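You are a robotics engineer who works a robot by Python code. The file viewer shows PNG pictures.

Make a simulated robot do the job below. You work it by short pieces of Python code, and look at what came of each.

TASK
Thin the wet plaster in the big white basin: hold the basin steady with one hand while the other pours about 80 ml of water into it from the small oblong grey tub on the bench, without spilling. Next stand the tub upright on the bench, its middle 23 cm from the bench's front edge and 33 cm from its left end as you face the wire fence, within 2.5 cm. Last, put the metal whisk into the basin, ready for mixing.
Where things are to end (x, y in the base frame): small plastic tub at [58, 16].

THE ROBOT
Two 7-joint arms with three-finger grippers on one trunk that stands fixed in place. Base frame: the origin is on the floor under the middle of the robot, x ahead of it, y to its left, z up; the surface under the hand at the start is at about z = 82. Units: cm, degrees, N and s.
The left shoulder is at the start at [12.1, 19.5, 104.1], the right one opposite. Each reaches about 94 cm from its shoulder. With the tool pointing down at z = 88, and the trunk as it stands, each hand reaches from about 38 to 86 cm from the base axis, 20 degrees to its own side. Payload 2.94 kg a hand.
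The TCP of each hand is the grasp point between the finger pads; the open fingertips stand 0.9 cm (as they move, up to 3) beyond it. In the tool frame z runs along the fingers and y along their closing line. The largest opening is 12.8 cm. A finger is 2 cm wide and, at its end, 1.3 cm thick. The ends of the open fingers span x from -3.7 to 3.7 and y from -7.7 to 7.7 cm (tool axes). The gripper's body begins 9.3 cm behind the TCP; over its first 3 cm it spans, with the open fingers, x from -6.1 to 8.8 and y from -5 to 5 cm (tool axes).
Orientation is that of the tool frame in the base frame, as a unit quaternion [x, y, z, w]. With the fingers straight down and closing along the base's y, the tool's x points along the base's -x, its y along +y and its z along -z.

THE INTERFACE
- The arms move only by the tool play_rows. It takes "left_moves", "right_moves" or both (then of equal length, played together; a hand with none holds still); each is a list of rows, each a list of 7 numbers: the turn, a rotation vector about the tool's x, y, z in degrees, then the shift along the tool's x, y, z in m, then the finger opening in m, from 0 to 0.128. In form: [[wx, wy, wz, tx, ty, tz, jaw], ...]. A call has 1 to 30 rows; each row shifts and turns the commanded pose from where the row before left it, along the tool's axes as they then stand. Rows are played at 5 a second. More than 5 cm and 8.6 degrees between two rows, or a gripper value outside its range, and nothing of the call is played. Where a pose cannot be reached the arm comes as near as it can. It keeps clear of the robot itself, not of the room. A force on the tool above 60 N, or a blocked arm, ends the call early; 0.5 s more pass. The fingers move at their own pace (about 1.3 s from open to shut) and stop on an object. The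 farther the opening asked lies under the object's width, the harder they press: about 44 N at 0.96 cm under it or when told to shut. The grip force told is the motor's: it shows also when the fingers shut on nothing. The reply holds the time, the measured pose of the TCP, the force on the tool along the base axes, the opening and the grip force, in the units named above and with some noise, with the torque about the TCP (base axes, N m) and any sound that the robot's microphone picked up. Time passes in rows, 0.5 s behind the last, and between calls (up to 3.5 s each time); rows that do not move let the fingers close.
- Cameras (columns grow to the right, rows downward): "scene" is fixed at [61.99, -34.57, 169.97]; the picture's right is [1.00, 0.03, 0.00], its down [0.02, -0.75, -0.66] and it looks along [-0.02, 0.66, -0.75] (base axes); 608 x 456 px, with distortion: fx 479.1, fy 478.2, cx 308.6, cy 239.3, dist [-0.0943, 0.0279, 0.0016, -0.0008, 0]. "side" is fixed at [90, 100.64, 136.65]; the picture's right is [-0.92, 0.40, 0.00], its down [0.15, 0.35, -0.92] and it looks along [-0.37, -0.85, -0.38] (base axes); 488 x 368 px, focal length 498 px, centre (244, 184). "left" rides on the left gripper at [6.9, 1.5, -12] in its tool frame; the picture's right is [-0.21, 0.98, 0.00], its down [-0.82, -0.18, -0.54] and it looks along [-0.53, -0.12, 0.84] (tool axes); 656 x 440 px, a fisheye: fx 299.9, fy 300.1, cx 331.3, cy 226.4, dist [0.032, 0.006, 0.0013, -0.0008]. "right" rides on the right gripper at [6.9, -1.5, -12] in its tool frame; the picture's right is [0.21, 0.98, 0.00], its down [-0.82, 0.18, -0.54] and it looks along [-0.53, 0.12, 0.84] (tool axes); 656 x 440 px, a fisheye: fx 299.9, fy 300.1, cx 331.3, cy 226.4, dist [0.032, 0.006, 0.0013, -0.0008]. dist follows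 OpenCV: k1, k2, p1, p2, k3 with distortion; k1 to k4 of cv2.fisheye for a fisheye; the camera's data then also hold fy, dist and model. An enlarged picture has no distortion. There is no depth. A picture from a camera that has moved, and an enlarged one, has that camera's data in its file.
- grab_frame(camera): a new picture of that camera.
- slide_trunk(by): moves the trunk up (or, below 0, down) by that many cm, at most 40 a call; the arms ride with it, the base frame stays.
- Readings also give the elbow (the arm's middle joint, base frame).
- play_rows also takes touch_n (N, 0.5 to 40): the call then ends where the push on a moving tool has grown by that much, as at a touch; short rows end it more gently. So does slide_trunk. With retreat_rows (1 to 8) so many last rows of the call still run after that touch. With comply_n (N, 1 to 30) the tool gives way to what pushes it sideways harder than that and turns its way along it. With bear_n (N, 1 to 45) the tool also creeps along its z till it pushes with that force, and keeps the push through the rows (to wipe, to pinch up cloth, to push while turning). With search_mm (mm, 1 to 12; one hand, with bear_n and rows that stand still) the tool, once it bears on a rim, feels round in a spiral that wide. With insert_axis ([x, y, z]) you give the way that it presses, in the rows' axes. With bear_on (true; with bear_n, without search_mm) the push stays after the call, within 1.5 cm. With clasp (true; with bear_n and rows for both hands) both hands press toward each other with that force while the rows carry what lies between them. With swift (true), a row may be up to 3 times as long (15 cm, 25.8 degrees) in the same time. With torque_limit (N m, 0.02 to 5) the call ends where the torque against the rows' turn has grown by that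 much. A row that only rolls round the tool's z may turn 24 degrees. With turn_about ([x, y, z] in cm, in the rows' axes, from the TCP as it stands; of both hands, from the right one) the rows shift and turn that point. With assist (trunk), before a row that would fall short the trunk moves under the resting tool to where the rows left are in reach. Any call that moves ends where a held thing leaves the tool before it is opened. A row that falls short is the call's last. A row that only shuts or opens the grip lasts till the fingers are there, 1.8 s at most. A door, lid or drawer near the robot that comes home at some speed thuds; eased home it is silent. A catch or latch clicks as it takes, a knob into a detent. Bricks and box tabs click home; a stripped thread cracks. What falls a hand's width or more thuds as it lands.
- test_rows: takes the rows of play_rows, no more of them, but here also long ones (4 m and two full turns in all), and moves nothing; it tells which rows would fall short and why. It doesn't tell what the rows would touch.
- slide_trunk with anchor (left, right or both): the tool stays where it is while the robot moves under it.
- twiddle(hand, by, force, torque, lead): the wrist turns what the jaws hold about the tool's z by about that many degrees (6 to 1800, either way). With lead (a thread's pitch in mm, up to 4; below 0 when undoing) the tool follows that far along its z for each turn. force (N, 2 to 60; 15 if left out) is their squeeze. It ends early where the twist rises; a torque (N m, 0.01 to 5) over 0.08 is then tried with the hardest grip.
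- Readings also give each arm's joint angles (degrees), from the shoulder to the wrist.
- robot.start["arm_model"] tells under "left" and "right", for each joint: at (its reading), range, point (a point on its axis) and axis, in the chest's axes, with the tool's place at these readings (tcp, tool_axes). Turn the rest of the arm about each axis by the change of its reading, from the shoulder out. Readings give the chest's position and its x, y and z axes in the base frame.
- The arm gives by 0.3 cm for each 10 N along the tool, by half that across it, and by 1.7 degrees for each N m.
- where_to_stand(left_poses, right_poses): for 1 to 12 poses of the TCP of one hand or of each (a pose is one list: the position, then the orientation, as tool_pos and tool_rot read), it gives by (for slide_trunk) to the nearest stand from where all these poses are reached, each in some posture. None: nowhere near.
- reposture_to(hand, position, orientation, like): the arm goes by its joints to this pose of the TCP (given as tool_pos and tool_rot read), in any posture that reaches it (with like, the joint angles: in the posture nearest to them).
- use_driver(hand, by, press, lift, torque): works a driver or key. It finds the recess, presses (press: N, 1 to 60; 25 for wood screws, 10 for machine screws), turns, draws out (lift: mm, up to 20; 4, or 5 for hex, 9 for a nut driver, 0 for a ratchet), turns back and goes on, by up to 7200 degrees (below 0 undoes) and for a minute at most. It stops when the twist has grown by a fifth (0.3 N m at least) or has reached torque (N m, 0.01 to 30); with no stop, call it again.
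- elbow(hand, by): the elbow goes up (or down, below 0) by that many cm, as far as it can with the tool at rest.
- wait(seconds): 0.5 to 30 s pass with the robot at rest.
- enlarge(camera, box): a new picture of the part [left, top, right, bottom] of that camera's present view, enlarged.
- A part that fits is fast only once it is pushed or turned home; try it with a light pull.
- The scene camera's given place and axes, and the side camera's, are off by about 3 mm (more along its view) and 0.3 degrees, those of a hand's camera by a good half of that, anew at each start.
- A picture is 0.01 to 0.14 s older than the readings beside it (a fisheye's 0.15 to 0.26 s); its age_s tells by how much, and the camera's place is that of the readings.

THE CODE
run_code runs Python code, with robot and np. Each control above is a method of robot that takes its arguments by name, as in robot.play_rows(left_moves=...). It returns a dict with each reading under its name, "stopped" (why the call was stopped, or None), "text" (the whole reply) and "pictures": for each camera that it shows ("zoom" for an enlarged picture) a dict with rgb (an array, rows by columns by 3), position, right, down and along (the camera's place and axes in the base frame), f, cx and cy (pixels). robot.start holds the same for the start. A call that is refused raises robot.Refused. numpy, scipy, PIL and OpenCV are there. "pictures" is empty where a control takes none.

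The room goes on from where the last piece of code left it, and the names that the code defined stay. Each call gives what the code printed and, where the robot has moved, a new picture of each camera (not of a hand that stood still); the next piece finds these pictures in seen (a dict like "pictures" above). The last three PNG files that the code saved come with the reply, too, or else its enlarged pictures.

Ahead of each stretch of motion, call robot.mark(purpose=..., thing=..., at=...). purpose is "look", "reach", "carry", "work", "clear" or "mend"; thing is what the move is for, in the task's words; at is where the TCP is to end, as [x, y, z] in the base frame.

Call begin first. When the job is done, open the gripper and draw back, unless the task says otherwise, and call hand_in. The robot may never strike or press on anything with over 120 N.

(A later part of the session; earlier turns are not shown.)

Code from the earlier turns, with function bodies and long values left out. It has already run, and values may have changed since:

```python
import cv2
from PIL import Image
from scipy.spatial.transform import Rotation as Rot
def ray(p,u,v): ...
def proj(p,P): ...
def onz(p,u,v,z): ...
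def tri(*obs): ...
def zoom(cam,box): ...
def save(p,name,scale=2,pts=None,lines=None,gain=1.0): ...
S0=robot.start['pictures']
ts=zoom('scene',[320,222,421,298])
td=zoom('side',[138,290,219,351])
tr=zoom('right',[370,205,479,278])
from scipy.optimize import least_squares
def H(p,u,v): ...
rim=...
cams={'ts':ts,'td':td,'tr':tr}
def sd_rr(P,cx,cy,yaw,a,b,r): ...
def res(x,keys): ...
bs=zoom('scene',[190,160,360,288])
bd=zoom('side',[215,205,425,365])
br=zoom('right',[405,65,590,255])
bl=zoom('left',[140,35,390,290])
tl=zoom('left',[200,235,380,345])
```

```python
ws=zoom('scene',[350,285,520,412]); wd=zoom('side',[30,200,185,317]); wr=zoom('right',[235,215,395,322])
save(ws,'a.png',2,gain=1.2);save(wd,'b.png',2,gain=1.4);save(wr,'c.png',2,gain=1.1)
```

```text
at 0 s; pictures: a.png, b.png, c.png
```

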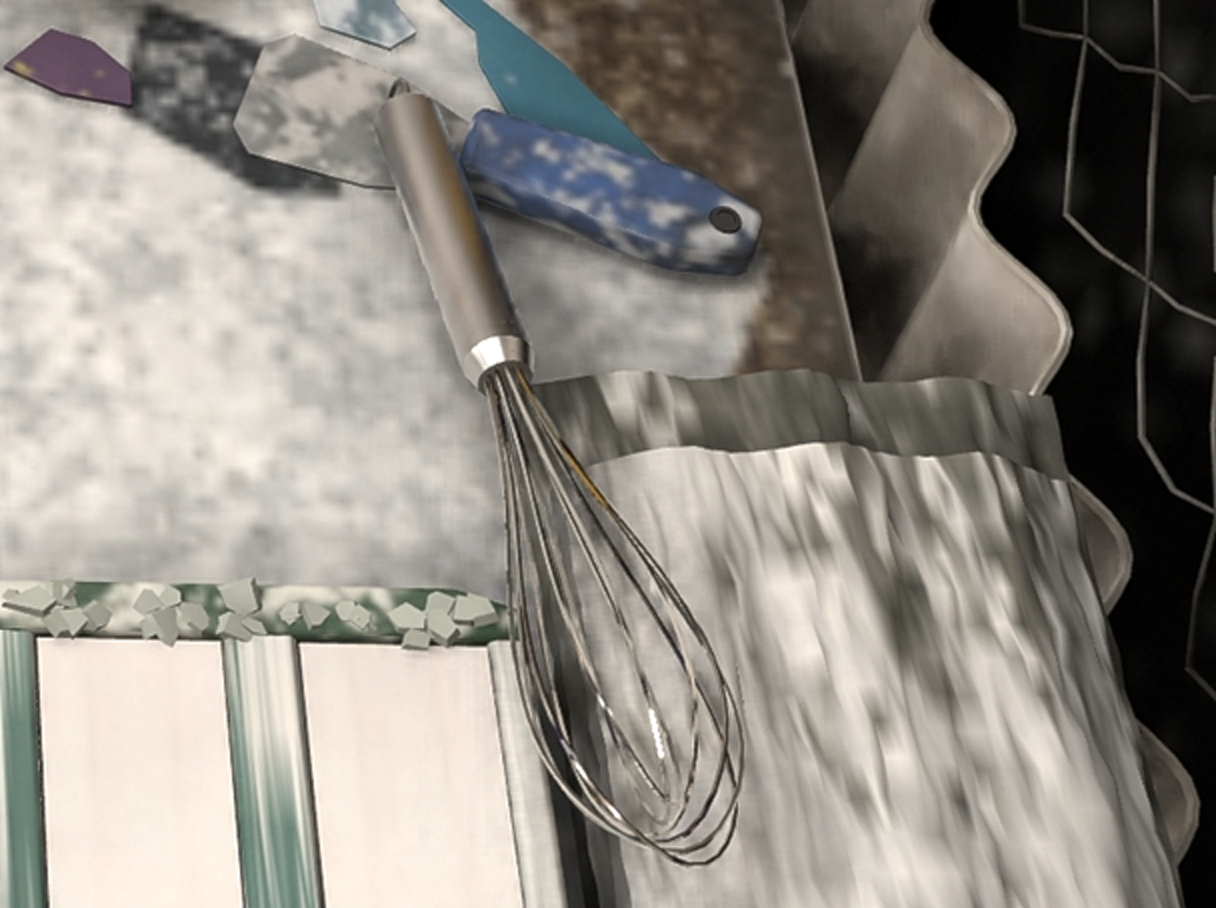

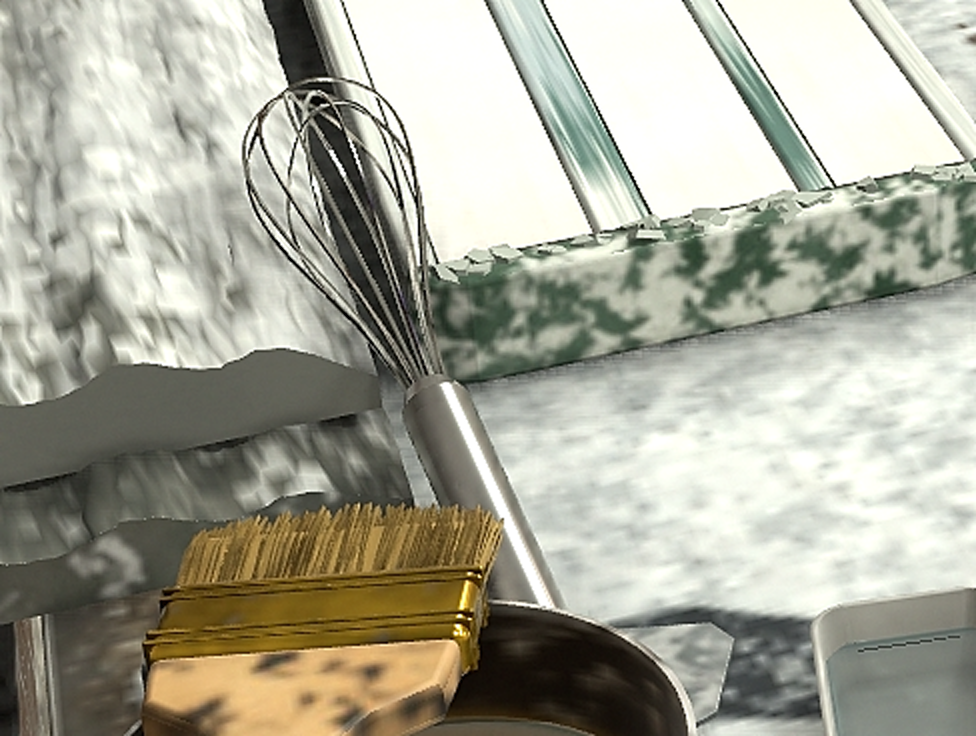

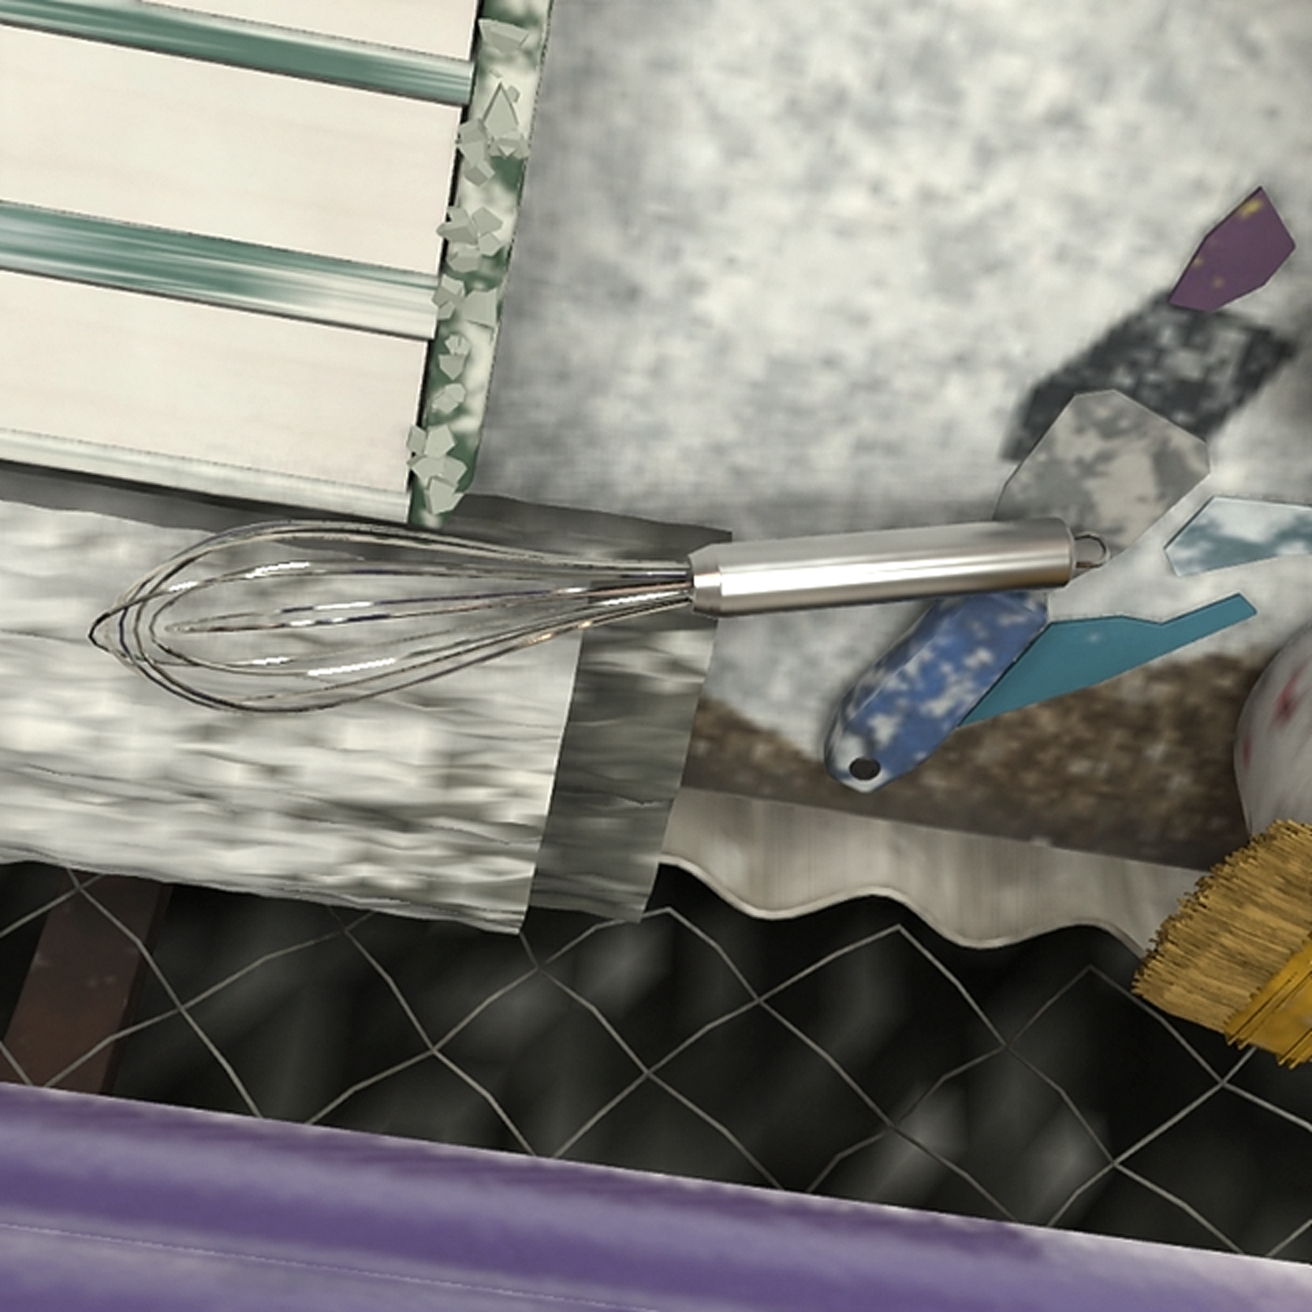

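```python
Z={'ts':('scene',ts),'bs':('scene',bs),'ws':('scene',ws),'td':('side',td),'bd':('side',bd),'wd':('side',wd),'tr':('right',tr),'br':('right',br),'wr':('right',wr),'bl':('left',bl),'tl':('left',tl)}
feats={'corner':[('br',803,352),('bl',914,193),('bd',930,548)],
'A':[('bs',547,488),('br',466,732),('bl',741,755),('bd',483,349)],
'B':[('bs',502,509),('br',463,688),('bl',701,723),('bd',499,328)],
'C':[('bs',548,539),('br',411,726),('bl',682,776),('bd',449,323)],
'D':[('bs',575,652),('br',278,733),('bl',570,838),('bd',357,271)],
'E':[('bs',500,658),('br',299,665),('bl',529,777),('bd',412,248)],
'purple':[('ts',366,866),('tr',228,312),('ws',5,68),('wr',1261,187)],
'teal':[('ts',1106,688),('tr',222,901),('tl',641,709),('wr',1257,612)],
'teal2':[('ts',1079,716),('tr',199,877),('tl',616,702),('wr',1240,594)],
'hole':[('ws',725,219),('wr',864,768),('tl',409,939)],
's1':[('td',60,110),('ws',249,152),('wr',1076,393)],
's2':[('td',104,140),('ws',234,125),('wr',1114,390)],
's3':[('td',72,278),('ws',264,46),('wr',1207,446)],
'tb1':[('ts',434,691),('tr',402,412)],'tb2':[('ts',653,726),('tr',300,572)],
'blue1':[('ts',893,239),('tl',958,586)],
}
rim['tl']=[(455,545),(470,595),(500,618),(650,616),(790,611),(818,590),(815,530),(803,488)]
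names=['scene','side','right','left']
def adj(p,d):
    q=dict(p);R=Rot.from_rotvec(np.radians(d[3:])).as_matrix()
    q['position']=p['position']+d[:3]
    for k in('right','down','along'):q[k]=R@p[k]
    return q
X0=np.array([tri(*[H(Z[k][1],u,v) for k,u,v in f])[0] for f in feats.values()])
def bres(x):
    D=dict(zip(names,x[:24].reshape(4,6)));T=x[24:31];X=x[31:].reshape(-1,3)
    C={k:adj(p,D[c]) for k,(c,p) in Z.items()}
    r=[]
    for P,f in zip(X,feats.values()):
        for k,u,v in f:
            o,d=ray(*H(C[k],u,v));r+=list(np.cross(d,P-o)/0.04)
    for k in rim: r+=list(sd_rr(np.array([onz(*H(C[k],*uv),T[6]) for uv in rim[k]]),*T[:6])/0.05)
    for c in names:
        s=1 if c in('scene','side') else .6
        r+=list(D[c][:3]/(.3*s))+list(D[c][3:]/(.25*s))
    return np.array(r)
o=least_squares(bres,np.r_[np.zeros(24),[73.5,34.5,-.167,2.6,5.06,1.04,86],X0.ravel()])
D=dict(zip(names,o.x[:24].reshape(4,6)));TUB=o.x[24:31]
for c in names:print(c,D[c].round(2))
print('tub',TUB.round(3),np.degrees(TUB[2]),np.std(o.fun))
for n,P in zip(feats,o.x[31:].reshape(-1,3)):print(n,P.round(2))
C={k:adj(p,D[c]) for k,(c,p) in Z.items()}
def circ(obs,x0):
    def f(x): return np.array([np.linalg.norm(onz(*H(C[k],u,v),x[3])[:2]-x[:2])-x[2] for k,l in obs.items() for u,v in l])
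    o=least_squares(f,x0);return o.x.round(2),np.std(o.fun).round(2)
print('plaster',circ({'bs':[(270,500),(350,350),(480,275),(620,248),(780,280),(900,360),(947,490)],'bl':[(392,740),(470,550),(700,460),(950,535),(1093,780),(990,1010),(780,1075),(600,1040)],'br':[(520,457),(700,525),(765,680),(700,855),(130,930),(300,1028)],'bd':[(160,270),(380,196),(600,245),(740,375)]},[54,36,11,88]))
print('rim outer',circ({'bs':[(160,460),(210,280),(480,102),(640,86),(850,142),(1000,270),(1033,440),(980,575)],'bl':[(225,780),(265,590),(440,430),(680,382),(900,437),(1090,595),(1188,830),(1130,1030),(950,1178),(700,1215),(290,970)],'br':[(610,380),(850,450),(950,600),(935,810),(830,955),(300,1143),(130,1035),(73,880),(400,442)],'bd':[(55,250),(110,118),(300,62),(560,78),(760,175),(843,335)]},[54,36,13,93]))
def circz(obs,z):
    def f(x): return np.array([np.linalg.norm(onz(*H(C[k],u,v),z)[:2]-x[:2])-x[2] for k,l in obs.items() for u,v in l])
    o=least_squares(f,[54,36,9] );return o.x.round(2),np.std(o.fun).round(2)
print('base',circz({'bs':[(420,825),(500,865),(600,880),(720,858),(820,800)],'bd':[(210,590),(330,662),(480,686),(600,662),(660,625)]},82))
print('whisk neck',tri(H(C['ws'],504,374),H(C['wr'],692,583),H(C['tl'],82,877),H(C['wd'],428,385)))
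print('whisk end',tri(H(C['ws'],408,115),H(C['wr'],1072,551),H(C['tl'],415,733)))
print('whisk tip',tri(H(C['ws'],700,862),H(C['wr'],90,636),H(C['wd'],305,80)))
# tub floor corners
for k,u,v in [('ts',434,691),('ts',653,726),('td',688,692)]: print(onz(*H(C[k],u,v),82).round(2))
```

```text
scene [-0.05  0.03  0.11 -0.17 -0.04  0.23]
side [ 0.04 -0.11  0.16  0.21 -0.05  0.02]
right [-0.03  0.01 -0.21 -0.02 -0.04 -0.14]
left [ 0.04  0.02  0.12 -0.04  0.08  0.12]
tub [73.413 34.409 -0.167  2.601  5.051  1.089 85.942] -9.553515563535907 0.633031492221945
corner [35.54 48.52 81.96]
A [49.69 39.33 88.83]
B [48.33 38.37 88.81]
C [49.93 37.18 88.8 ]
D [51.26 32.49 88.75]
E [48.79 32.1  88.9 ]
purple [69.21 26.21 82.13]
teal [83.44 30.83 82.14]
teal2 [82.88 30.12 82.16]
hole [90.92 20.3  83.69]
s1 [76.84 23.21 82.15]
s2 [76.44 24.23 82.17]
s3 [77.66 27.36 82.2 ]
tb1 [70.59 30.27 82.22]
tb2 [74.73 29.61 82.17]
blue1 [80.33 42.08 82.13]
plaster (array([51.79, 38.99, 11.38, 88.97]), np.float64(0.31))
rim outer (array([51.8 , 38.9 , 14.  , 94.16]), np.float64(0.35))
base (array([51.3 , 38.78, 10.03]), np.float64(0.12))
whisk neck (array([82.89, 13.26, 86.15]), [0.08, 0.16, 0.17, 0.18])
whisk end (array([81.62, 24.13, 83.34]), [0.15, 0.22, 0.12])
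whisk tip (array([84.79, -2.22, 89.95]), [0.31, 0.07, 0.25])
[70.61 30.42 82.  ]
[74.76 29.74 82.  ]
[72.06 39.11 82.  ]
at 0 s; pictures: none, as the robot has not moved
```

```python
def tubloc(P):
    c,s=np.cos(TUB[2]),np.sin(TUB[2]);P=np.array(P)
    return np.array([(P[0]-TUB[0])*c+(P[1]-TUB[1])*s,-(P[0]-TUB[0])*s+(P[1]-TUB[1])*c,P[2]])
for z in (84.4,84.6,84.8):
    print(z,[ (k,tubloc(onz(*H(C[k],u,v),z))[:2].round(2).tolist()) for k,u,v in [('ts',610,254),('td',440,132),('tr',520,724),('tl',650,583),('ts',466,410),('ts',708,440),('td',646,300),('td',303,340)]])
for k,u,v in [('ts',434,691),('ts',653,726),('td',688,692)]: print(tubloc(onz(*H(C[k],u,v),82.12)).round(2))
for k,u,v in [('ts',560,607),('ts',560,617),('td',520,502),('td',520,515)]: print(tubloc(onz(*H(C[k],u,v),TUB[6])).round(2))
cs=adj(zoom('scene',[380,190,490,285]),D['scene']); cd=adj(zoom('side',[20,268,160,368]),D['side'])
save(cs,'a.png',2);save(cd,'b.png',2,gain=1.4)
sc=adj(S0['scene'],D['scene'])
ms=adj(zoom('scene',[150,210,480,456]),D['scene'])
save(ms,'c.png',2,pts=[[58,16,82],[58.5,15.5,82]])
```

```text
84.4 [('ts', [-0.07, 5.19]), ('td', [-0.06, -5.41]), ('tr', [2.52, 0.28]), ('tl', [2.78, -0.22]), ('ts', [-2.35, 0.64]), ('ts', [2.34, 0.84]), ('td', [-2.4, -0.83]), ('td', [2.32, -1.08])]
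84.6 [('ts', [-0.07, 5.01]), ('td', [-0.04, -5.13]), ('tr', [2.41, 0.16]), ('tl', [2.59, -0.17]), ('ts', [-2.34, 0.48]), ('ts', [2.33, 0.67]), ('td', [-2.38, -0.57]), ('td', [2.33, -0.81])]
84.8 [('ts', [-0.07, 4.84]), ('td', [-0.01, -4.85]), ('tr', [2.3, 0.04]), ('tl', [2.4, -0.12]), ('ts', [-2.34, 0.31]), ('ts', [2.33, 0.51]), ('td', [-2.35, -0.3]), ('td', [2.34, -0.55])]
[-2.1  -4.48 82.12]
[ 2.1  -4.47 82.12]
[-2.1   4.55 82.12]
[ 2.000e-02 -4.950e+00  8.594e+01]
[ 5.000e-02 -5.180e+00  8.594e+01]
[-0.    4.94 85.94]
[3.000e-02 5.190e+00 8.594e+01]
at 0 s; pictures: a.png, b.png, c.png
```

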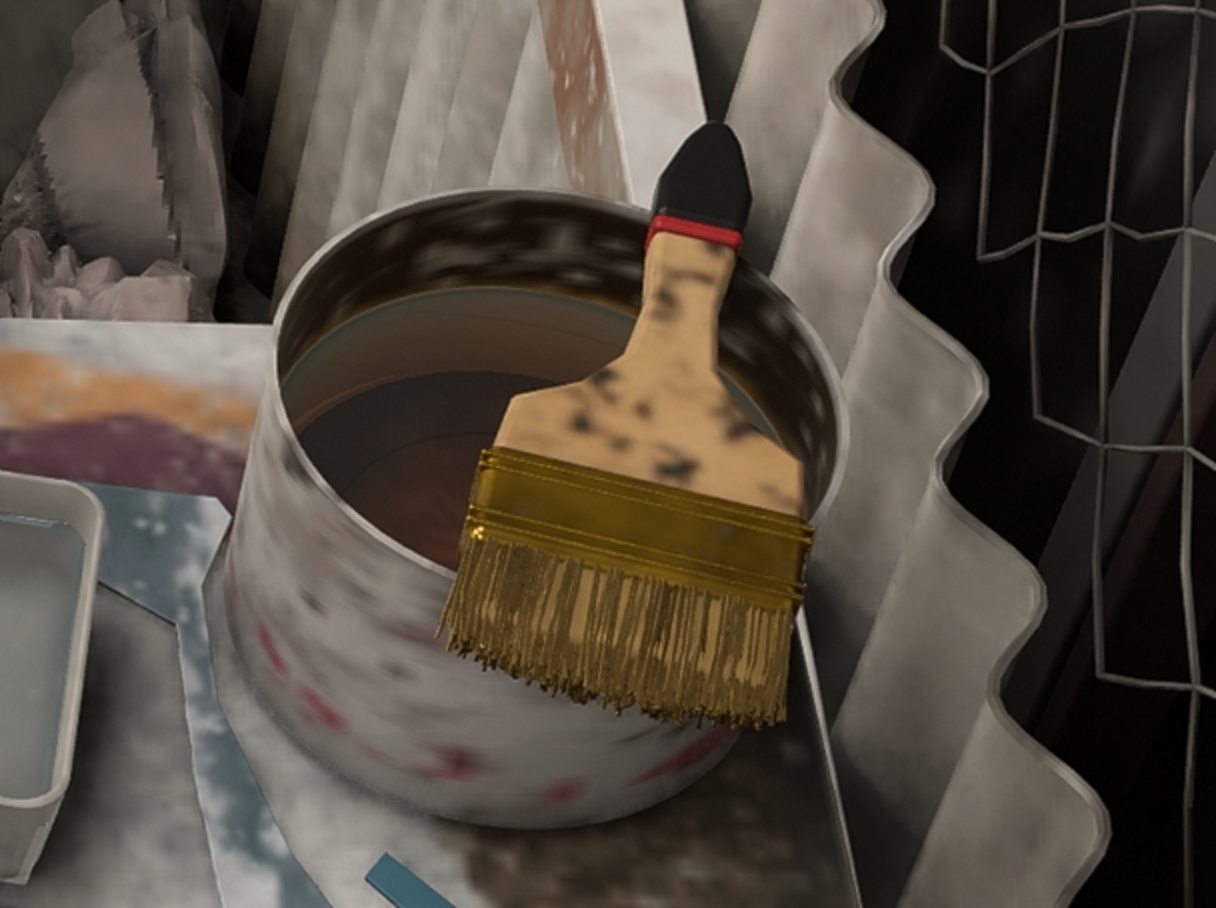

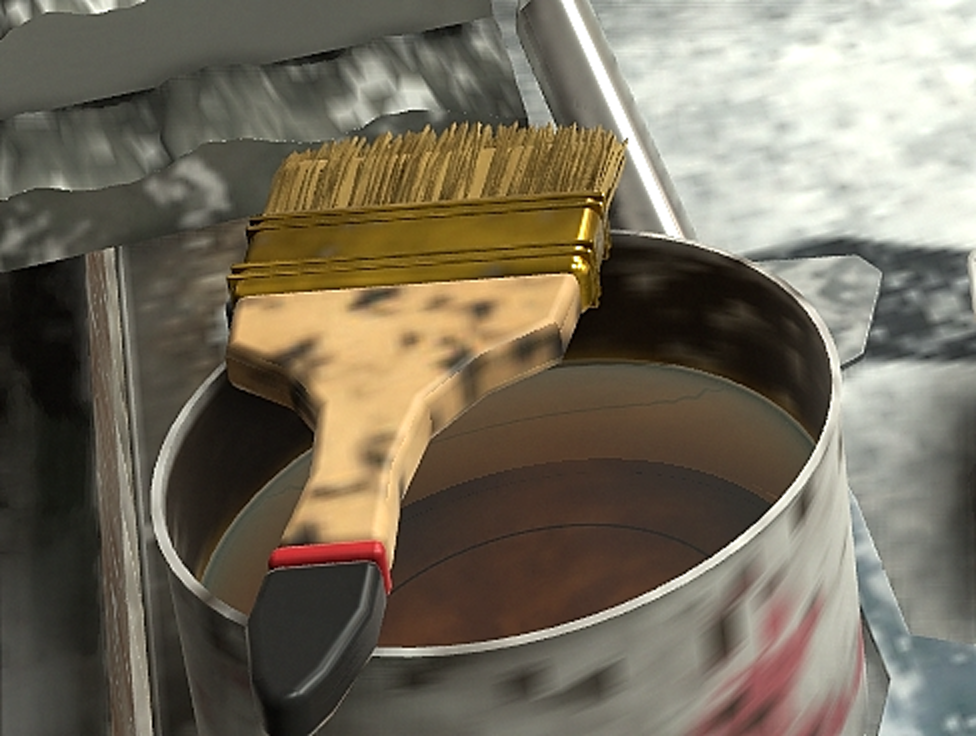

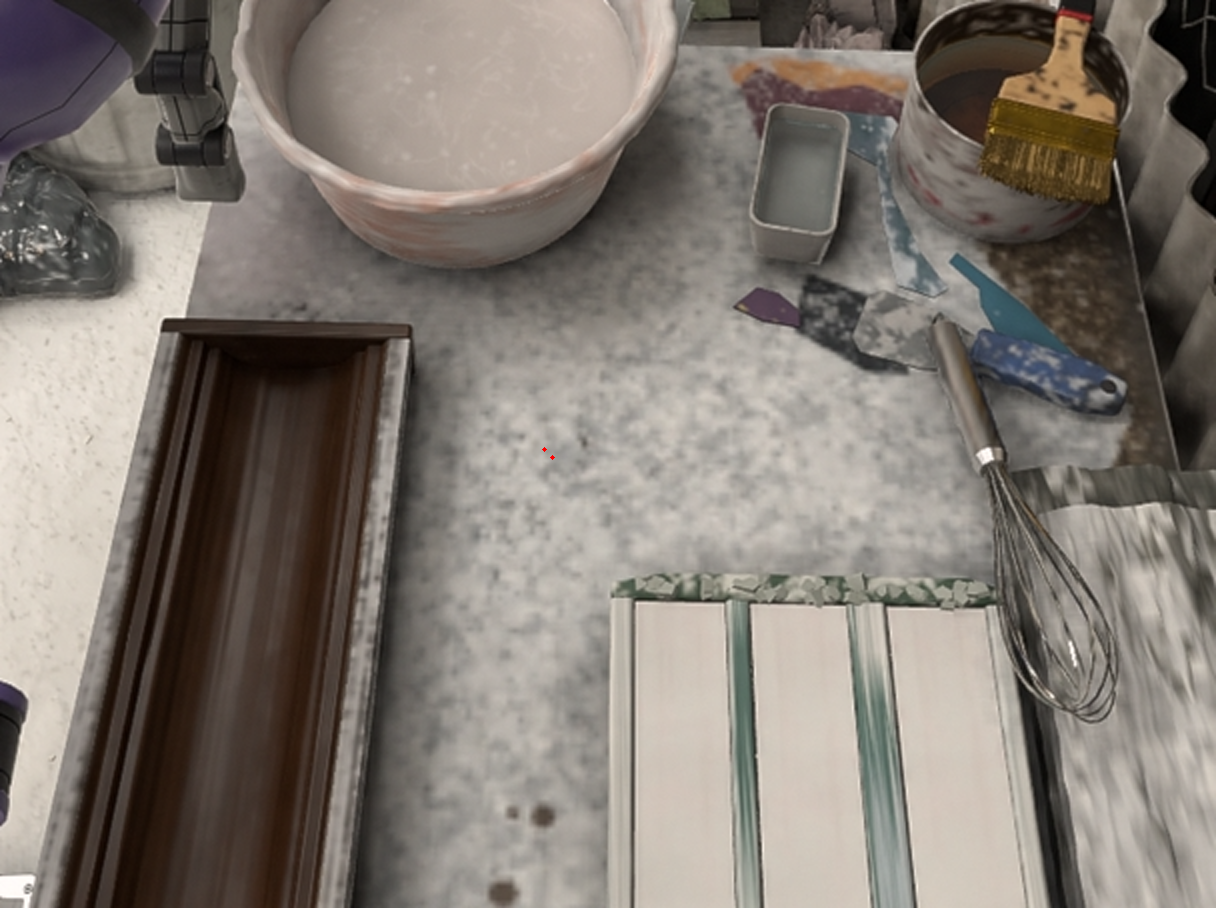

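```python
C['cs']=cs;C['cd']=cd;C['ms']=ms
print('tin',circ({'cs':[(277,350),(330,245),(500,189),(630,205),(790,295),(843,430),(310,475),(420,560)],'cd':[(620,233),(740,262),(825,340),(820,450),(700,572),(500,645),(210,598),(158,490),(200,392)]},[87,37,7,91]))
print('brush',tri(H(cs,483,450),H(cd,590,255)),tri(H(cs,715,125),H(cd,292,705)))
print('mould corner',tri(H(ms,163,320),H(C['br'],155,150)), onz(*H(ms,412,326),86))
print('white mould',tri(H(C['ws'],300,643),H(C['wr'],428,338)), onz(*H(ms,612,583),85.5))
g=adj(zoom('side',[270,0,488,200]),D['side']);g2=adj(zoom('scene',[30,0,300,280]),D['scene']);g3=adj(zoom('side',[190,0,400,150]),D['side'])
save(g,'a.png',2,gain=1.3);save(g2,'b.png',2);save(g3,'c.png',2,gain=1.3)
```

```text
tin (array([86.95, 38.3 ,  6.71, 90.78]), np.float64(0.06))
brush (array([84.54, 35.05, 92.15]), [0.02, 0.02]) (array([91.65, 46.31, 91.83]), [0.03, 0.03])
mould corner (array([35.39, 21.58, 85.89]), [0.01, 0.01]) [50.05946808 21.58274048 86.        ]
white mould (array([76.41,  5.09, 85.78]), [0.08, 0.08]) [62.12743373  6.14001036 85.5       ]
at 0 s; pictures: a.png, b.png, c.png
```

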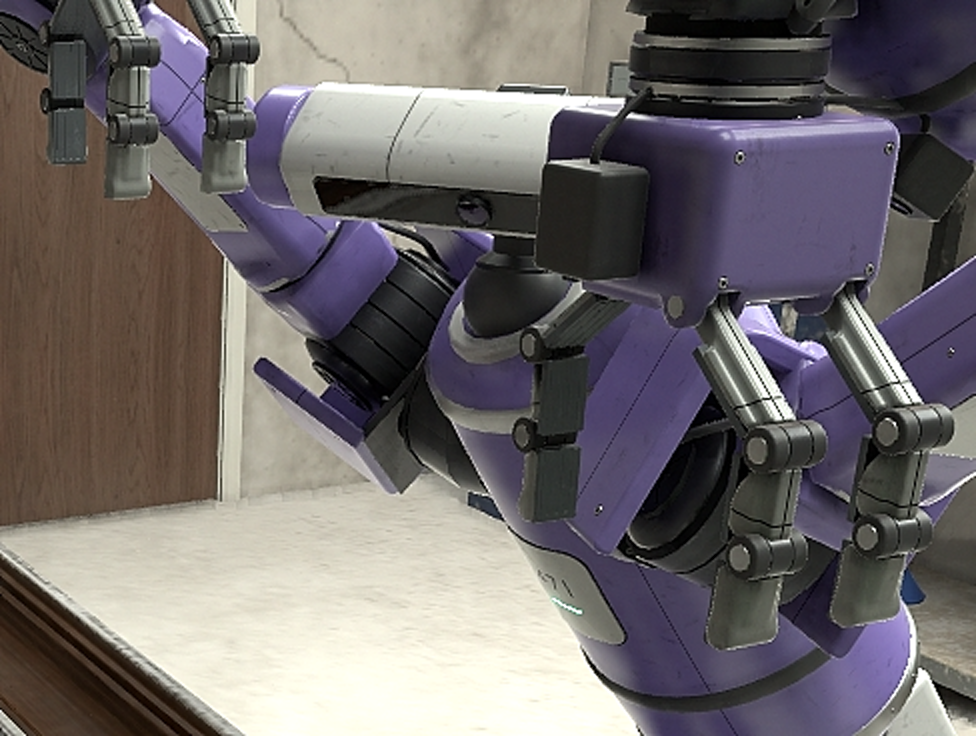

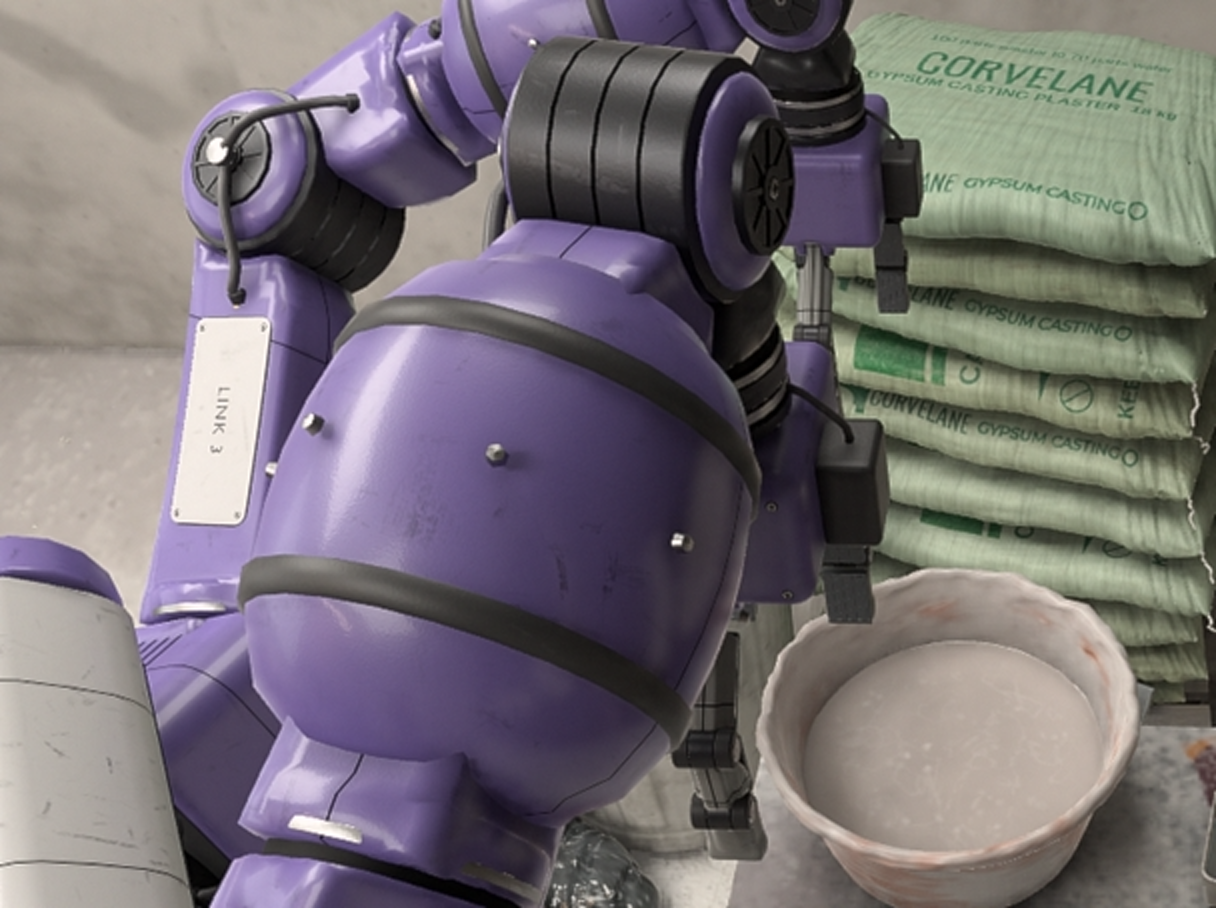

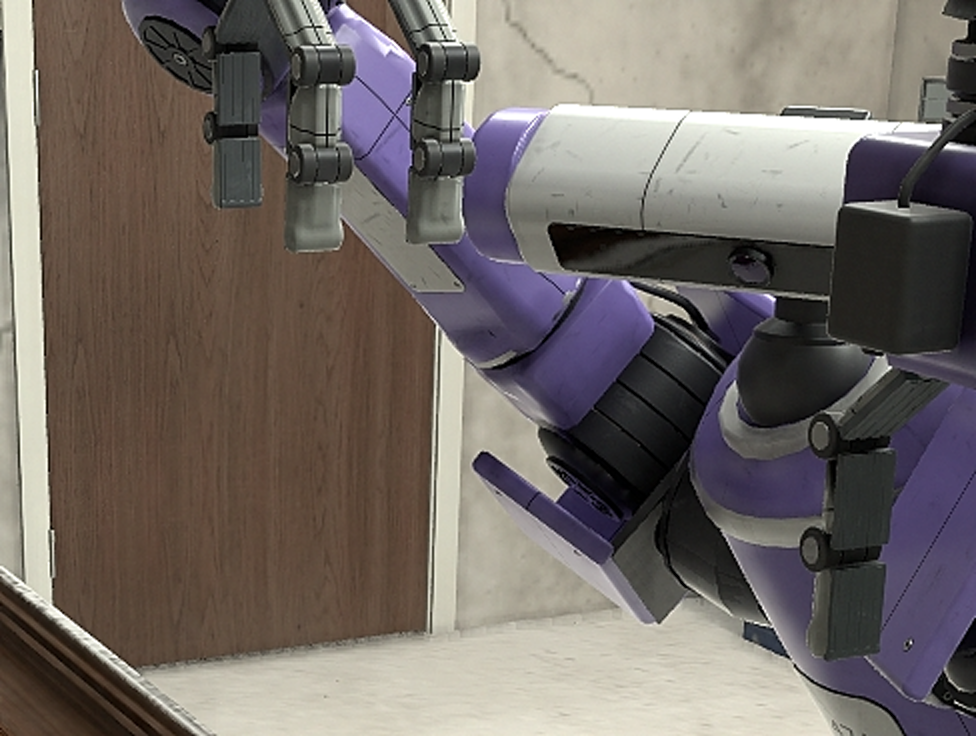

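```python
AM=robot.start['arm_model']; st=robot.start
def fk(hand,q,s):
    m=AM[hand];R=np.eye(3);t=np.zeros(3);pts=[]
    for i in range(7):
        p=np.array(m['point'][i]);a=np.array(m['axis'][i]);pts.append(R@p+t)
        Ri=Rot.from_rotvec(a/np.linalg.norm(a)*np.radians(q[i]-m['at'][i])).as_matrix()
        t=R@(p-Ri@p)+t;R=R@Ri
    Cc=np.array(s['chest axes']).T;c=np.array(s['chest position'])
    return Cc@(R@np.array(m['tcp'])+t)+c, Cc@R@np.array(m['tool_axes']).T, np.array(pts)@Cc.T+c
for h in('left','right'):
    p,R,pts=fk(h,st[h+'_joint angles'],st);print(p.round(1),R.round(2).tolist(),pts.round(1).tolist())
def pose(s,h): return np.array(s[h+'_tool_pos'],float),Rot.from_quat(s[h+'_tool_rot'])
def frame(y,z):
    z=np.array(z,float);z/=np.linalg.norm(z);y=np.array(y,float);y-=z*(y@z);y/=np.linalg.norm(y)
    return Rot.from_matrix(np.stack([np.cross(y,z),y,z],1))
def PQ(p,R): return [float(x) for x in list(p)+list(R.as_quat())]
u=np.array([-np.sin(TUB[2]),np.cos(TUB[2]),0]);v=np.array([np.cos(TUB[2]),np.sin(TUB[2]),0]);up=np.array([0,0,1.])
Rt=frame(-v,-up)
print('L tub',robot.where_to_stand(left_poses=[PQ([73.4,34.4,85.7],Rt)])['text'])
print('R tub',robot.where_to_stand(right_poses=[PQ([73.4,34.4,85.7],Rt)])['text'])
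print('R tub lean',robot.where_to_stand(right_poses=[PQ([73.4,34.4,85.7],frame(-v,-up+u*.7))])['text'])
wa=np.array([84.79,-2.22,89.95])-np.array([81.62,24.13,83.34]);print(np.linalg.norm(wa));wa/=np.linalg.norm(wa)
wy=np.cross(wa,up);wy/=np.linalg.norm(wy)
print('L whisk',robot.where_to_stand(left_poses=[PQ([82.3,18,87],frame(wy,-up))])['text'])
print('R whisk',robot.where_to_stand(right_poses=[PQ([82.3,18,87],frame(wy,-up))])['text'])
```

```text
[ 44.7  50.3 115.1] [[-1.0, -0.0, -0.0], [-0.0, 1.0, 0.0], [0.0, 0.0, -1.0]] [[9.8, 12.5, 104.3], [12.0, 19.5, 104.1], [11.5, 28.3, 110.6], [13.4, 48.3, 126.5], [23.1, 50.7, 131.6], [44.7, 50.3, 138.9], [44.7, 50.3, 133.4]]
[ 48.    8.5 124.6] [[-1.0, 0.0, 0.0], [0.0, 1.0, -0.0], [-0.0, -0.0, -1.0]] [[9.8, -12.6, 104.3], [12.5, -18.6, 107.3], [20.6, -19.9, 114.6], [39.1, -19.8, 132.4], [43.4, -11.6, 138.7], [48.0, 8.6, 148.4], [48.0, 8.6, 142.9]]
L tub by: -10.0
R tub by: None
R tub lean by: None
27.350749532691054
L whisk by: None
R whisk by: None
at 0 s; pictures: scene, side
```

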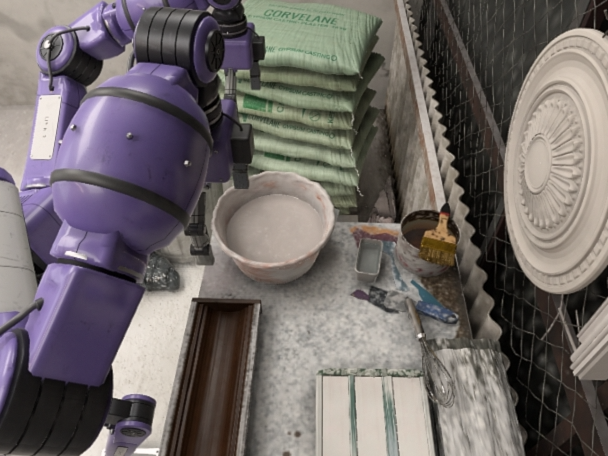

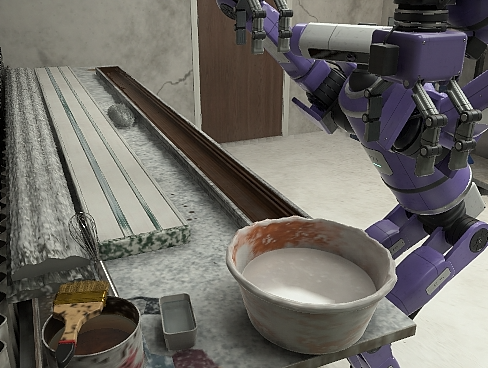

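```python
def rel(p0,R0,p1,R1,jaw):
    return [float(x) for x in list(np.degrees((R0.inv()*R1).as_rotvec()))+list(R0.inv().apply(np.array(p1)-np.array(p0))/100)+[jaw/100]]
def rows_from(p0,R0,poses):
    rows=[]
    for p,R,j in poses:
        rows.append(rel(p0,R0,p,R,j));p0,R0=np.array(p,float),R
    return rows
pL,RL=pose(st,'left');pR,RR=pose(st,'right')
def T(hand,poses,s=None):
    p,R=pose(s or st,hand)
    return robot.test_rows(**{hand+'_moves':rows_from(p,R,poses)})['text']
for nm,R in (('-v',frame(-v,-up)),('+v',frame(v,-up))):
    print(nm,T('left',[([71,35,102],R,7.5),([73.4,34.4,85.7],R,7.5)]))
for lean in (10,20,30,40):
  for sg in (1,-1):
    n=np.cross(wy,wa); n=n*np.sign(-n[2])
    zz=n*np.cos(np.radians(lean))-wy*np.sin(np.radians(lean))
    R=frame(sg*np.cross(zz,wa),zz)
    print(lean,sg,R.as_matrix()[:,1].round(2),zz.round(2),robot.where_to_stand(left_poses=[PQ([82.3,18,86],R)])['text'])
for x in (74,76,78,80,82):
    print(x,robot.where_to_stand(left_poses=[PQ([x,19,87],Rt)])['text'])
```

```text
-v left hand would fall short: row 1, 2 (row 1: joint 2 at its end (1 is at the shoulder); short by 0.9 cm and 2.0 degrees; the last pose is in reach with the trunk moved by 5.0 cm; with assist the robot looks for a place from which the rows are in reach)
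+v left hand would fall short: row 1, 2 (row 1: joint 2 at its end (1 is at the shoulder); short by 0.9 cm and 3.0 degrees; the last pose is in reach with the trunk moved by 5.0 cm; with assist the robot looks for a place from which the rows are in reach)
10 1 [-0.97 -0.16 -0.17] [ 0.2  -0.22 -0.96] by: None
10 -1 [0.97 0.16 0.17] [ 0.2  -0.22 -0.96] by: None
20 1 [-0.92 -0.19 -0.33] [ 0.37 -0.18 -0.91] by: 10.0
20 -1 [0.92 0.19 0.33] [ 0.37 -0.18 -0.91] by: 10.0
30 1 [-0.85 -0.22 -0.49] [ 0.52 -0.15 -0.84] by: -10.0
30 -1 [0.85 0.22 0.49] [ 0.52 -0.15 -0.84] by: -10.0
40 1 [-0.74 -0.25 -0.62] [ 0.66 -0.11 -0.74] by: 0.0
40 -1 [0.74 0.25 0.62] [ 0.66 -0.11 -0.74] by: 0.0
74 by: 10.0
76 by: 10.0
78 by: None
80 by: None
82 by: None
at 0 s; pictures: scene, side
```

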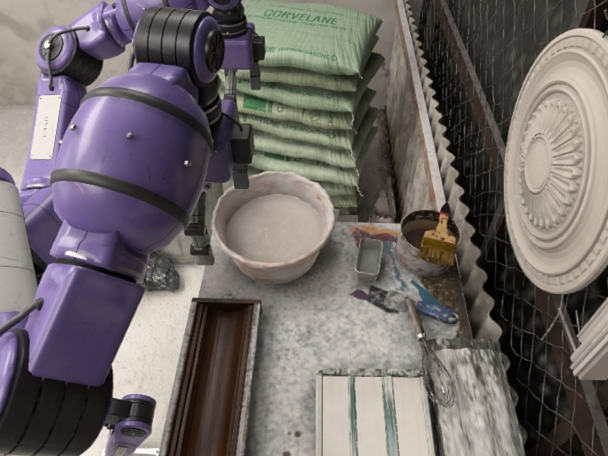

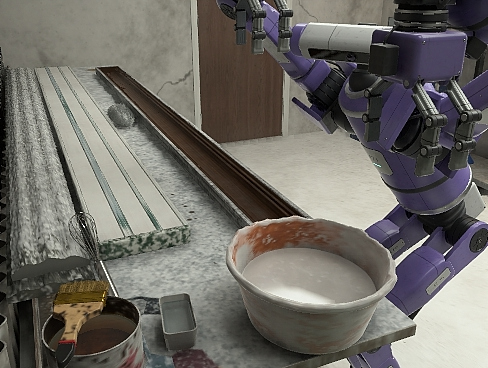

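```python
def ik(hand,p,R,q0,s,w=0.0005,margin=2):
    rg=np.array(AM[hand]['range']);Rm=R.as_matrix();q0=np.clip(q0,rg[:,0]+margin+.1,rg[:,1]-margin-.1)
    def f(q):
        pp,RR_,_=fk(hand,q,s)
        return np.r_[pp-p,Rot.from_matrix(RR_@Rm.T).as_rotvec()*30,w*(q-q0)]
    o=least_squares(f,q0,bounds=(rg[:,0]+margin,rg[:,1]-margin),max_nfev=60)
    return o.x,np.linalg.norm(o.fun[:6])
rng=np.random.default_rng(0)
def sols(hand,p,R,s,n=25):
    rg=np.array(AM[hand]['range']);out=[]
    for i in range(n):
        q,e=ik(hand,np.array(p),R,rng.uniform(rg[:,0],rg[:,1]),s)
        out.append((round(e,2),q.round().tolist(),fk(hand,q,s)[2][3].round().tolist()))
    for x in sorted(out)[:14]:print(x)
sols('left',[73.4,34.4,85.7],Rt,st)
print()
sols('left',[70,35,99],Rt,st)
for x in (62,64,66,68,70,72,74,76,78,80):
    print(x,robot.where_to_stand(left_poses=[PQ([x,34.4,85.7],Rt)])['text'],robot.where_to_stand(left_poses=[PQ([x,34.4,100],Rt)])['text'],T('left',[([60,38,104],Rt,7.5),([x,34.4,85.7],Rt,7.5)]))
```

```text
(np.float64(0.0), [95.0, 59.0, -23.0, 64.0, -120.0, 113.0, -85.0], [42.0, 40.0, 98.0])
(np.float64(0.0), [98.0, 63.0, -33.0, 64.0, -111.0, 108.0, -83.0], [42.0, 41.0, 100.0])
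(np.float64(0.0), [103.0, 67.0, -46.0, 65.0, -102.0, 102.0, -81.0], [41.0, 42.0, 103.0])
(np.float64(0.0), [114.0, 13.0, 68.0, 65.0, 120.0, 113.0, -143.0], [49.0, 15.0, 98.0])
(np.float64(0.0), [114.0, 13.0, 68.0, 65.0, 120.0, 113.0, -143.0], [49.0, 15.0, 98.0])
(np.float64(0.0), [115.0, 72.0, -72.0, 65.0, -86.0, 92.0, -80.0], [41.0, 43.0, 108.0])
(np.float64(0.0), [124.0, 73.0, -88.0, 65.0, -78.0, 86.0, -81.0], [41.0, 42.0, 111.0])
(np.float64(0.0), [125.0, 73.0, -89.0, 65.0, -77.0, 86.0, -81.0], [41.0, 42.0, 111.0])
(np.float64(0.0), [127.0, 11.0, 94.0, 65.0, 96.0, 98.0, -148.0], [49.0, 12.0, 105.0])
(np.float64(0.0), [137.0, 13.0, 111.0, 65.0, -99.0, -87.0, 32.0], [49.0, 12.0, 111.0])
(np.float64(0.0), [138.0, 72.0, -114.0, 65.0, 116.0, -77.0, 96.0], [41.0, 41.0, 116.0])
(np.float64(0.0), [143.0, 70.0, -124.0, 65.0, 122.0, -73.0, 94.0], [41.0, 39.0, 117.0])
(np.float64(0.0), [146.0, 19.0, 130.0, 65.0, 62.0, 76.0, -144.0], [48.0, 14.0, 116.0])
(np.float64(1.8), [-55.0, 145.0, 90.0, 58.0, 103.0, -84.0, 96.0], [38.0, 41.0, 111.0])

(np.float64(0.0), [-49.0, 145.0, 104.0, 54.0, 96.0, -104.0, 95.0], [38.0, 40.0, 114.0])
(np.float64(0.0), [-38.0, 145.0, 84.0, 54.0, 108.0, -98.0, 94.0], [37.0, 40.0, 117.0])
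(np.float64(0.0), [-35.0, 145.0, 76.0, 54.0, 112.0, -96.0, 93.0], [37.0, 40.0, 118.0])
(np.float64(0.0), [-35.0, 145.0, 76.0, 54.0, 112.0, -96.0, 93.0], [37.0, 40.0, 118.0])
(np.float64(0.0), [-35.0, 145.0, 77.0, 54.0, -68.0, 96.0, -87.0], [37.0, 40.0, 118.0])
(np.float64(0.0), [116.0, 74.0, -50.0, 68.0, -94.0, 113.0, -78.0], [40.0, 43.0, 110.0])
(np.float64(0.0), [116.0, 74.0, -50.0, 68.0, -94.0, 113.0, -78.0], [40.0, 43.0, 110.0])
(np.float64(0.0), [116.0, 74.0, -50.0, 68.0, 86.0, -113.0, 102.0], [40.0, 43.0, 110.0])
(np.float64(0.0), [117.0, 74.0, -51.0, 68.0, 87.0, -112.0, 102.0], [40.0, 43.0, 110.0])
(np.float64(0.0), [120.0, 76.0, -58.0, 68.0, 91.0, -110.0, 102.0], [39.0, 44.0, 112.0])
(np.float64(0.0), [129.0, 78.0, -74.0, 68.0, -82.0, 104.0, -79.0], [38.0, 44.0, 114.0])
(np.float64(0.0), [133.0, 14.0, 81.0, 68.0, 95.0, 113.0, -153.0], [49.0, 12.0, 110.0])
(np.float64(0.0), [136.0, 79.0, -85.0, 68.0, 103.0, -100.0, 101.0], [38.0, 44.0, 116.0])
(np.float64(0.0), [137.0, 13.0, 87.0, 68.0, -91.0, -109.0, 27.0], [48.0, 11.0, 112.0])
62 by: 0.0 by: 0.0 every row is in reach
64 by: 0.0 by: 10.0 every row is in reach
66 by: 0.0 by: 10.0 every row is in reach
68 by: 0.0 by: 10.0 every row is in reach
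70 by: -10.0 by: 0.0 every row is in reach
72 by: -10.0 by: 20.0 every row is in reach
74 by: -10.0 by: None left hand would fall short: row 2 (row 2: joint 2 at its end (1 is at the shoulder); short by 3.2 cm and 0.0 degrees; the last pose is in reach with the trunk moved by 5.0 cm; with assist the robot looks for a place from which the rows are in reach)
76 by: None by: None left hand would fall short: row 2 (row 2: joint 2 at its end (1 is at the shoulder); short by 5.9 cm and 0.0 degrees; the last pose is in reach with the trunk moved by 10.0 cm; with assist the robot looks for a place from which the rows are in reach)
78 by: None by: None left hand would fall short: row 2 (row 2: joint 2 at its end (1 is at the shoulder); short by 8.6 cm and 0.0 degrees; no clear posture reaches the last pose from here; it does with the tool turned by [-2.0, -15.0, 0.0] degrees about the base axes; with assist the robot looks for a place from which the rows are in reach)
80 by: None by: None left hand would fall short: row 2 (row 2: joint 2 at its end (1 is at the shoulder); short by 11.0 cm and 0.0 degrees; no clear posture reaches the last pose from here; it does with the tool turned by [-5.0, -30.0, 0.0] degrees about the base axes; with assist the robot looks for a place from which the rows are in reach)
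at 0 s; pictures: scene, side
```

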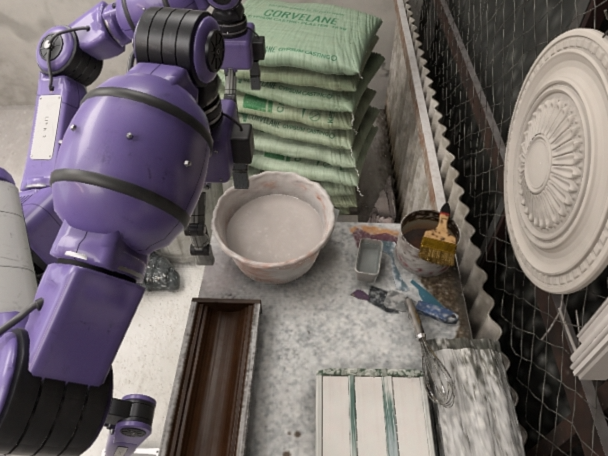

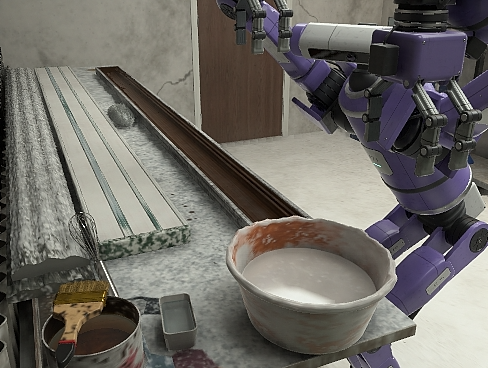

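```python
def ell(obs,x0):
    def f(x):
        r=[]
        for k,l in obs.items():
            for a,b in l:
                d=onz(*H(C[k],a,b),x[3])[:2]-x[:2];th=np.arctan2(d[1],d[0])
                r.append(np.linalg.norm(d)-x[2]-x[4]*np.cos(2*th)-x[5]*np.sin(2*th))
        return r
    o=least_squares(f,x0+[0,0]);return o.x.round(2),np.std(o.fun).round(2)
print('plaster',ell({'bs':[(270,500),(350,350),(480,275),(620,248),(780,280),(900,360),(947,490)],'bl':[(392,740),(470,550),(700,460),(950,535),(1093,780),(990,1010),(780,1075),(600,1040)],'br':[(520,457),(700,525),(765,680),(700,855),(130,930),(300,1028)],'bd':[(160,270),(380,196),(600,245),(740,375)]},[54,36,11,88]))
RIM,e=ell({'bs':[(160,460),(210,280),(480,102),(640,86),(850,142),(1000,270),(1033,440),(980,575)],'bl':[(225,780),(265,590),(440,430),(680,382),(900,437),(1090,595),(1188,830),(1130,1030),(950,1178),(700,1215),(290,970)],'br':[(610,380),(850,450),(950,600),(935,810),(830,955),(300,1143),(130,1035),(73,880),(400,442)],'bd':[(55,250),(110,118),(300,62),(560,78),(760,175),(843,335)]},[54,36,13,93]);print(RIM,e)
def ring(dr,z,a0=0,a1=360):
    th=np.radians(np.linspace(a0,a1,90));r=RIM[2]+dr+RIM[4]*np.cos(2*th)+RIM[5]*np.sin(2*th)
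    return np.stack([RIM[0]+r*np.cos(th),RIM[1]+r*np.sin(th),0*th+z],1)
for k,n in (('bs','a.png'),('bd','b.png'),('br','c.png')):
    save(C[k],n,2,lines=[ring(0,93.6),ring(-.6,94.3),ring(-1.3,93.6)])
ppre=np.array([73.4,34.4,100.])
qg,e=ik('left',ppre,Rt,[130,78,-80,65,100,-100,101],st);print(qg.round(),e)
q0=np.array(st['left_joint angles'])
for t in np.linspace(0,1,9):
    p,R,pts=fk('left',q0+(qg-q0)*t,st);print(p.round(1),R[:,2].round(2),pts[3].round())
def rimframe(ang,lean,sg=1):
    a=np.radians(ang);o=np.array([np.cos(a),np.sin(a),0]);l=np.radians(lean)
    return o,frame(-sg*o,-up*np.cos(l)-o*np.sin(l))
for ang in(235,250):
  for sg in (1,-1):
    o,R=rimframe(ang,15,sg);p=np.r_[RIM[:2],94]+o*13.3
    print(ang,sg,p.round(1),T('right',[(p-R.apply([0,0,8]),R,5),(p,R,5)]))
    q,e=ik('right',p,R,st['right_joint angles'],st);print(q.round(),e,fk('right',q,st)[2][3:].round())
```

```text
plaster (array([ 5.176e+01,  3.883e+01,  1.161e+01,  8.868e+01, -4.900e-01,
       -1.000e-02]), np.float64(0.1))
[ 5.177e+01  3.880e+01  1.411e+01  9.399e+01 -4.800e-01 -6.000e-02] 0.14
[ 134.   71.  -80.   56.   99. -103.   96.] 2.1268293515951416e-05
[ 44.7  50.3 115.1] [-0.  0. -1.] [ 13.  48. 126.]
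[ 46.4  53.3 111.1] [ 0.03 -0.1  -0.99] [ 15.  51. 122.]
[ 49.2  54.4 106.6] [ 0.04 -0.18 -0.98] [ 17.  53. 118.]
[ 52.9  53.8 102.5] [ 0.03 -0.24 -0.97] [ 21.  53. 115.]
[57.1 51.5 99.2] [ 0.   -0.27 -0.96] [ 25.  53. 113.]
[61.6 48.  97.1] [-0.02 -0.26 -0.97] [ 30.  51. 112.]
[65.9 43.7 96.4] [-0.04 -0.21 -0.98] [ 34.  48. 112.]
[69.9 39.1 97.4] [-0.04 -0.12 -0.99] [ 38.  45. 113.]
[ 73.4  34.4 100. ] [ 0. -0. -1.] [ 41.  40. 116.]
235 1 [44.1 27.9 94. ] right hand would fall short: row 1, 2 (row 1: the arm would meet the robot's body; short by 6.0 cm and 7.0 degrees; the last pose is in reach with the trunk moved by 5.0 cm; with assist the robot looks for a place from which the rows are in reach)
[152.  24. -85.  97. -78.  70. -39.] 8.72618853310496e-05 [[ 45. -10. 121.]
 [ 46.   1. 121.]
 [ 41.  23. 117.]
 [ 41.  24. 112.]]
235 -1 [44.1 27.9 94. ] right hand would fall short: row 1, 2 (row 1: the arm would meet the robot's body; short by 12.0 cm and 59.0 degrees; another posture of the arm reaches the last pose; with assist the robot looks for a place from which the rows are in reach)
[ 168.   24. -108.  121. -108.   41. -170.] 12.40879547400189 [[ 40.  -9. 130.]
 [ 39.   0. 124.]
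 [ 33.  16. 109.]
 [ 34.  18. 104.]]
250 1 [47.2 26.3 94. ] right hand would fall short: row 1, 2 (row 1: the arm would meet the robot's body; short by 2.3 cm and 2.0 degrees; another posture of the arm reaches the last pose; with assist the robot looks for a place from which the rows are in reach)
[148.  28. -84.  95. -76.  70. -61.] 7.110761908118333e-05 [[ 47. -13. 120.]
 [ 48.  -2. 120.]
 [ 45.  21. 117.]
 [ 46.  22. 112.]]
250 -1 [47.2 26.3 94. ] right hand would fall short: row 1, 2 (row 1: the arm would meet the robot's body; short by 13.7 cm and 79.0 degrees; another posture of the arm reaches the last pose; with assist the robot looks for a place from which the rows are in reach)
[ 168.   27. -124.  119. -135.   15. -170.] 14.8446744559195 [[ 41. -12. 130.]
 [ 43.  -3. 122.]
 [ 41.  11. 105.]
 [ 42.  14. 100.]]
at 0 s; pictures: scene, side, a.png, b.png, c.png
```

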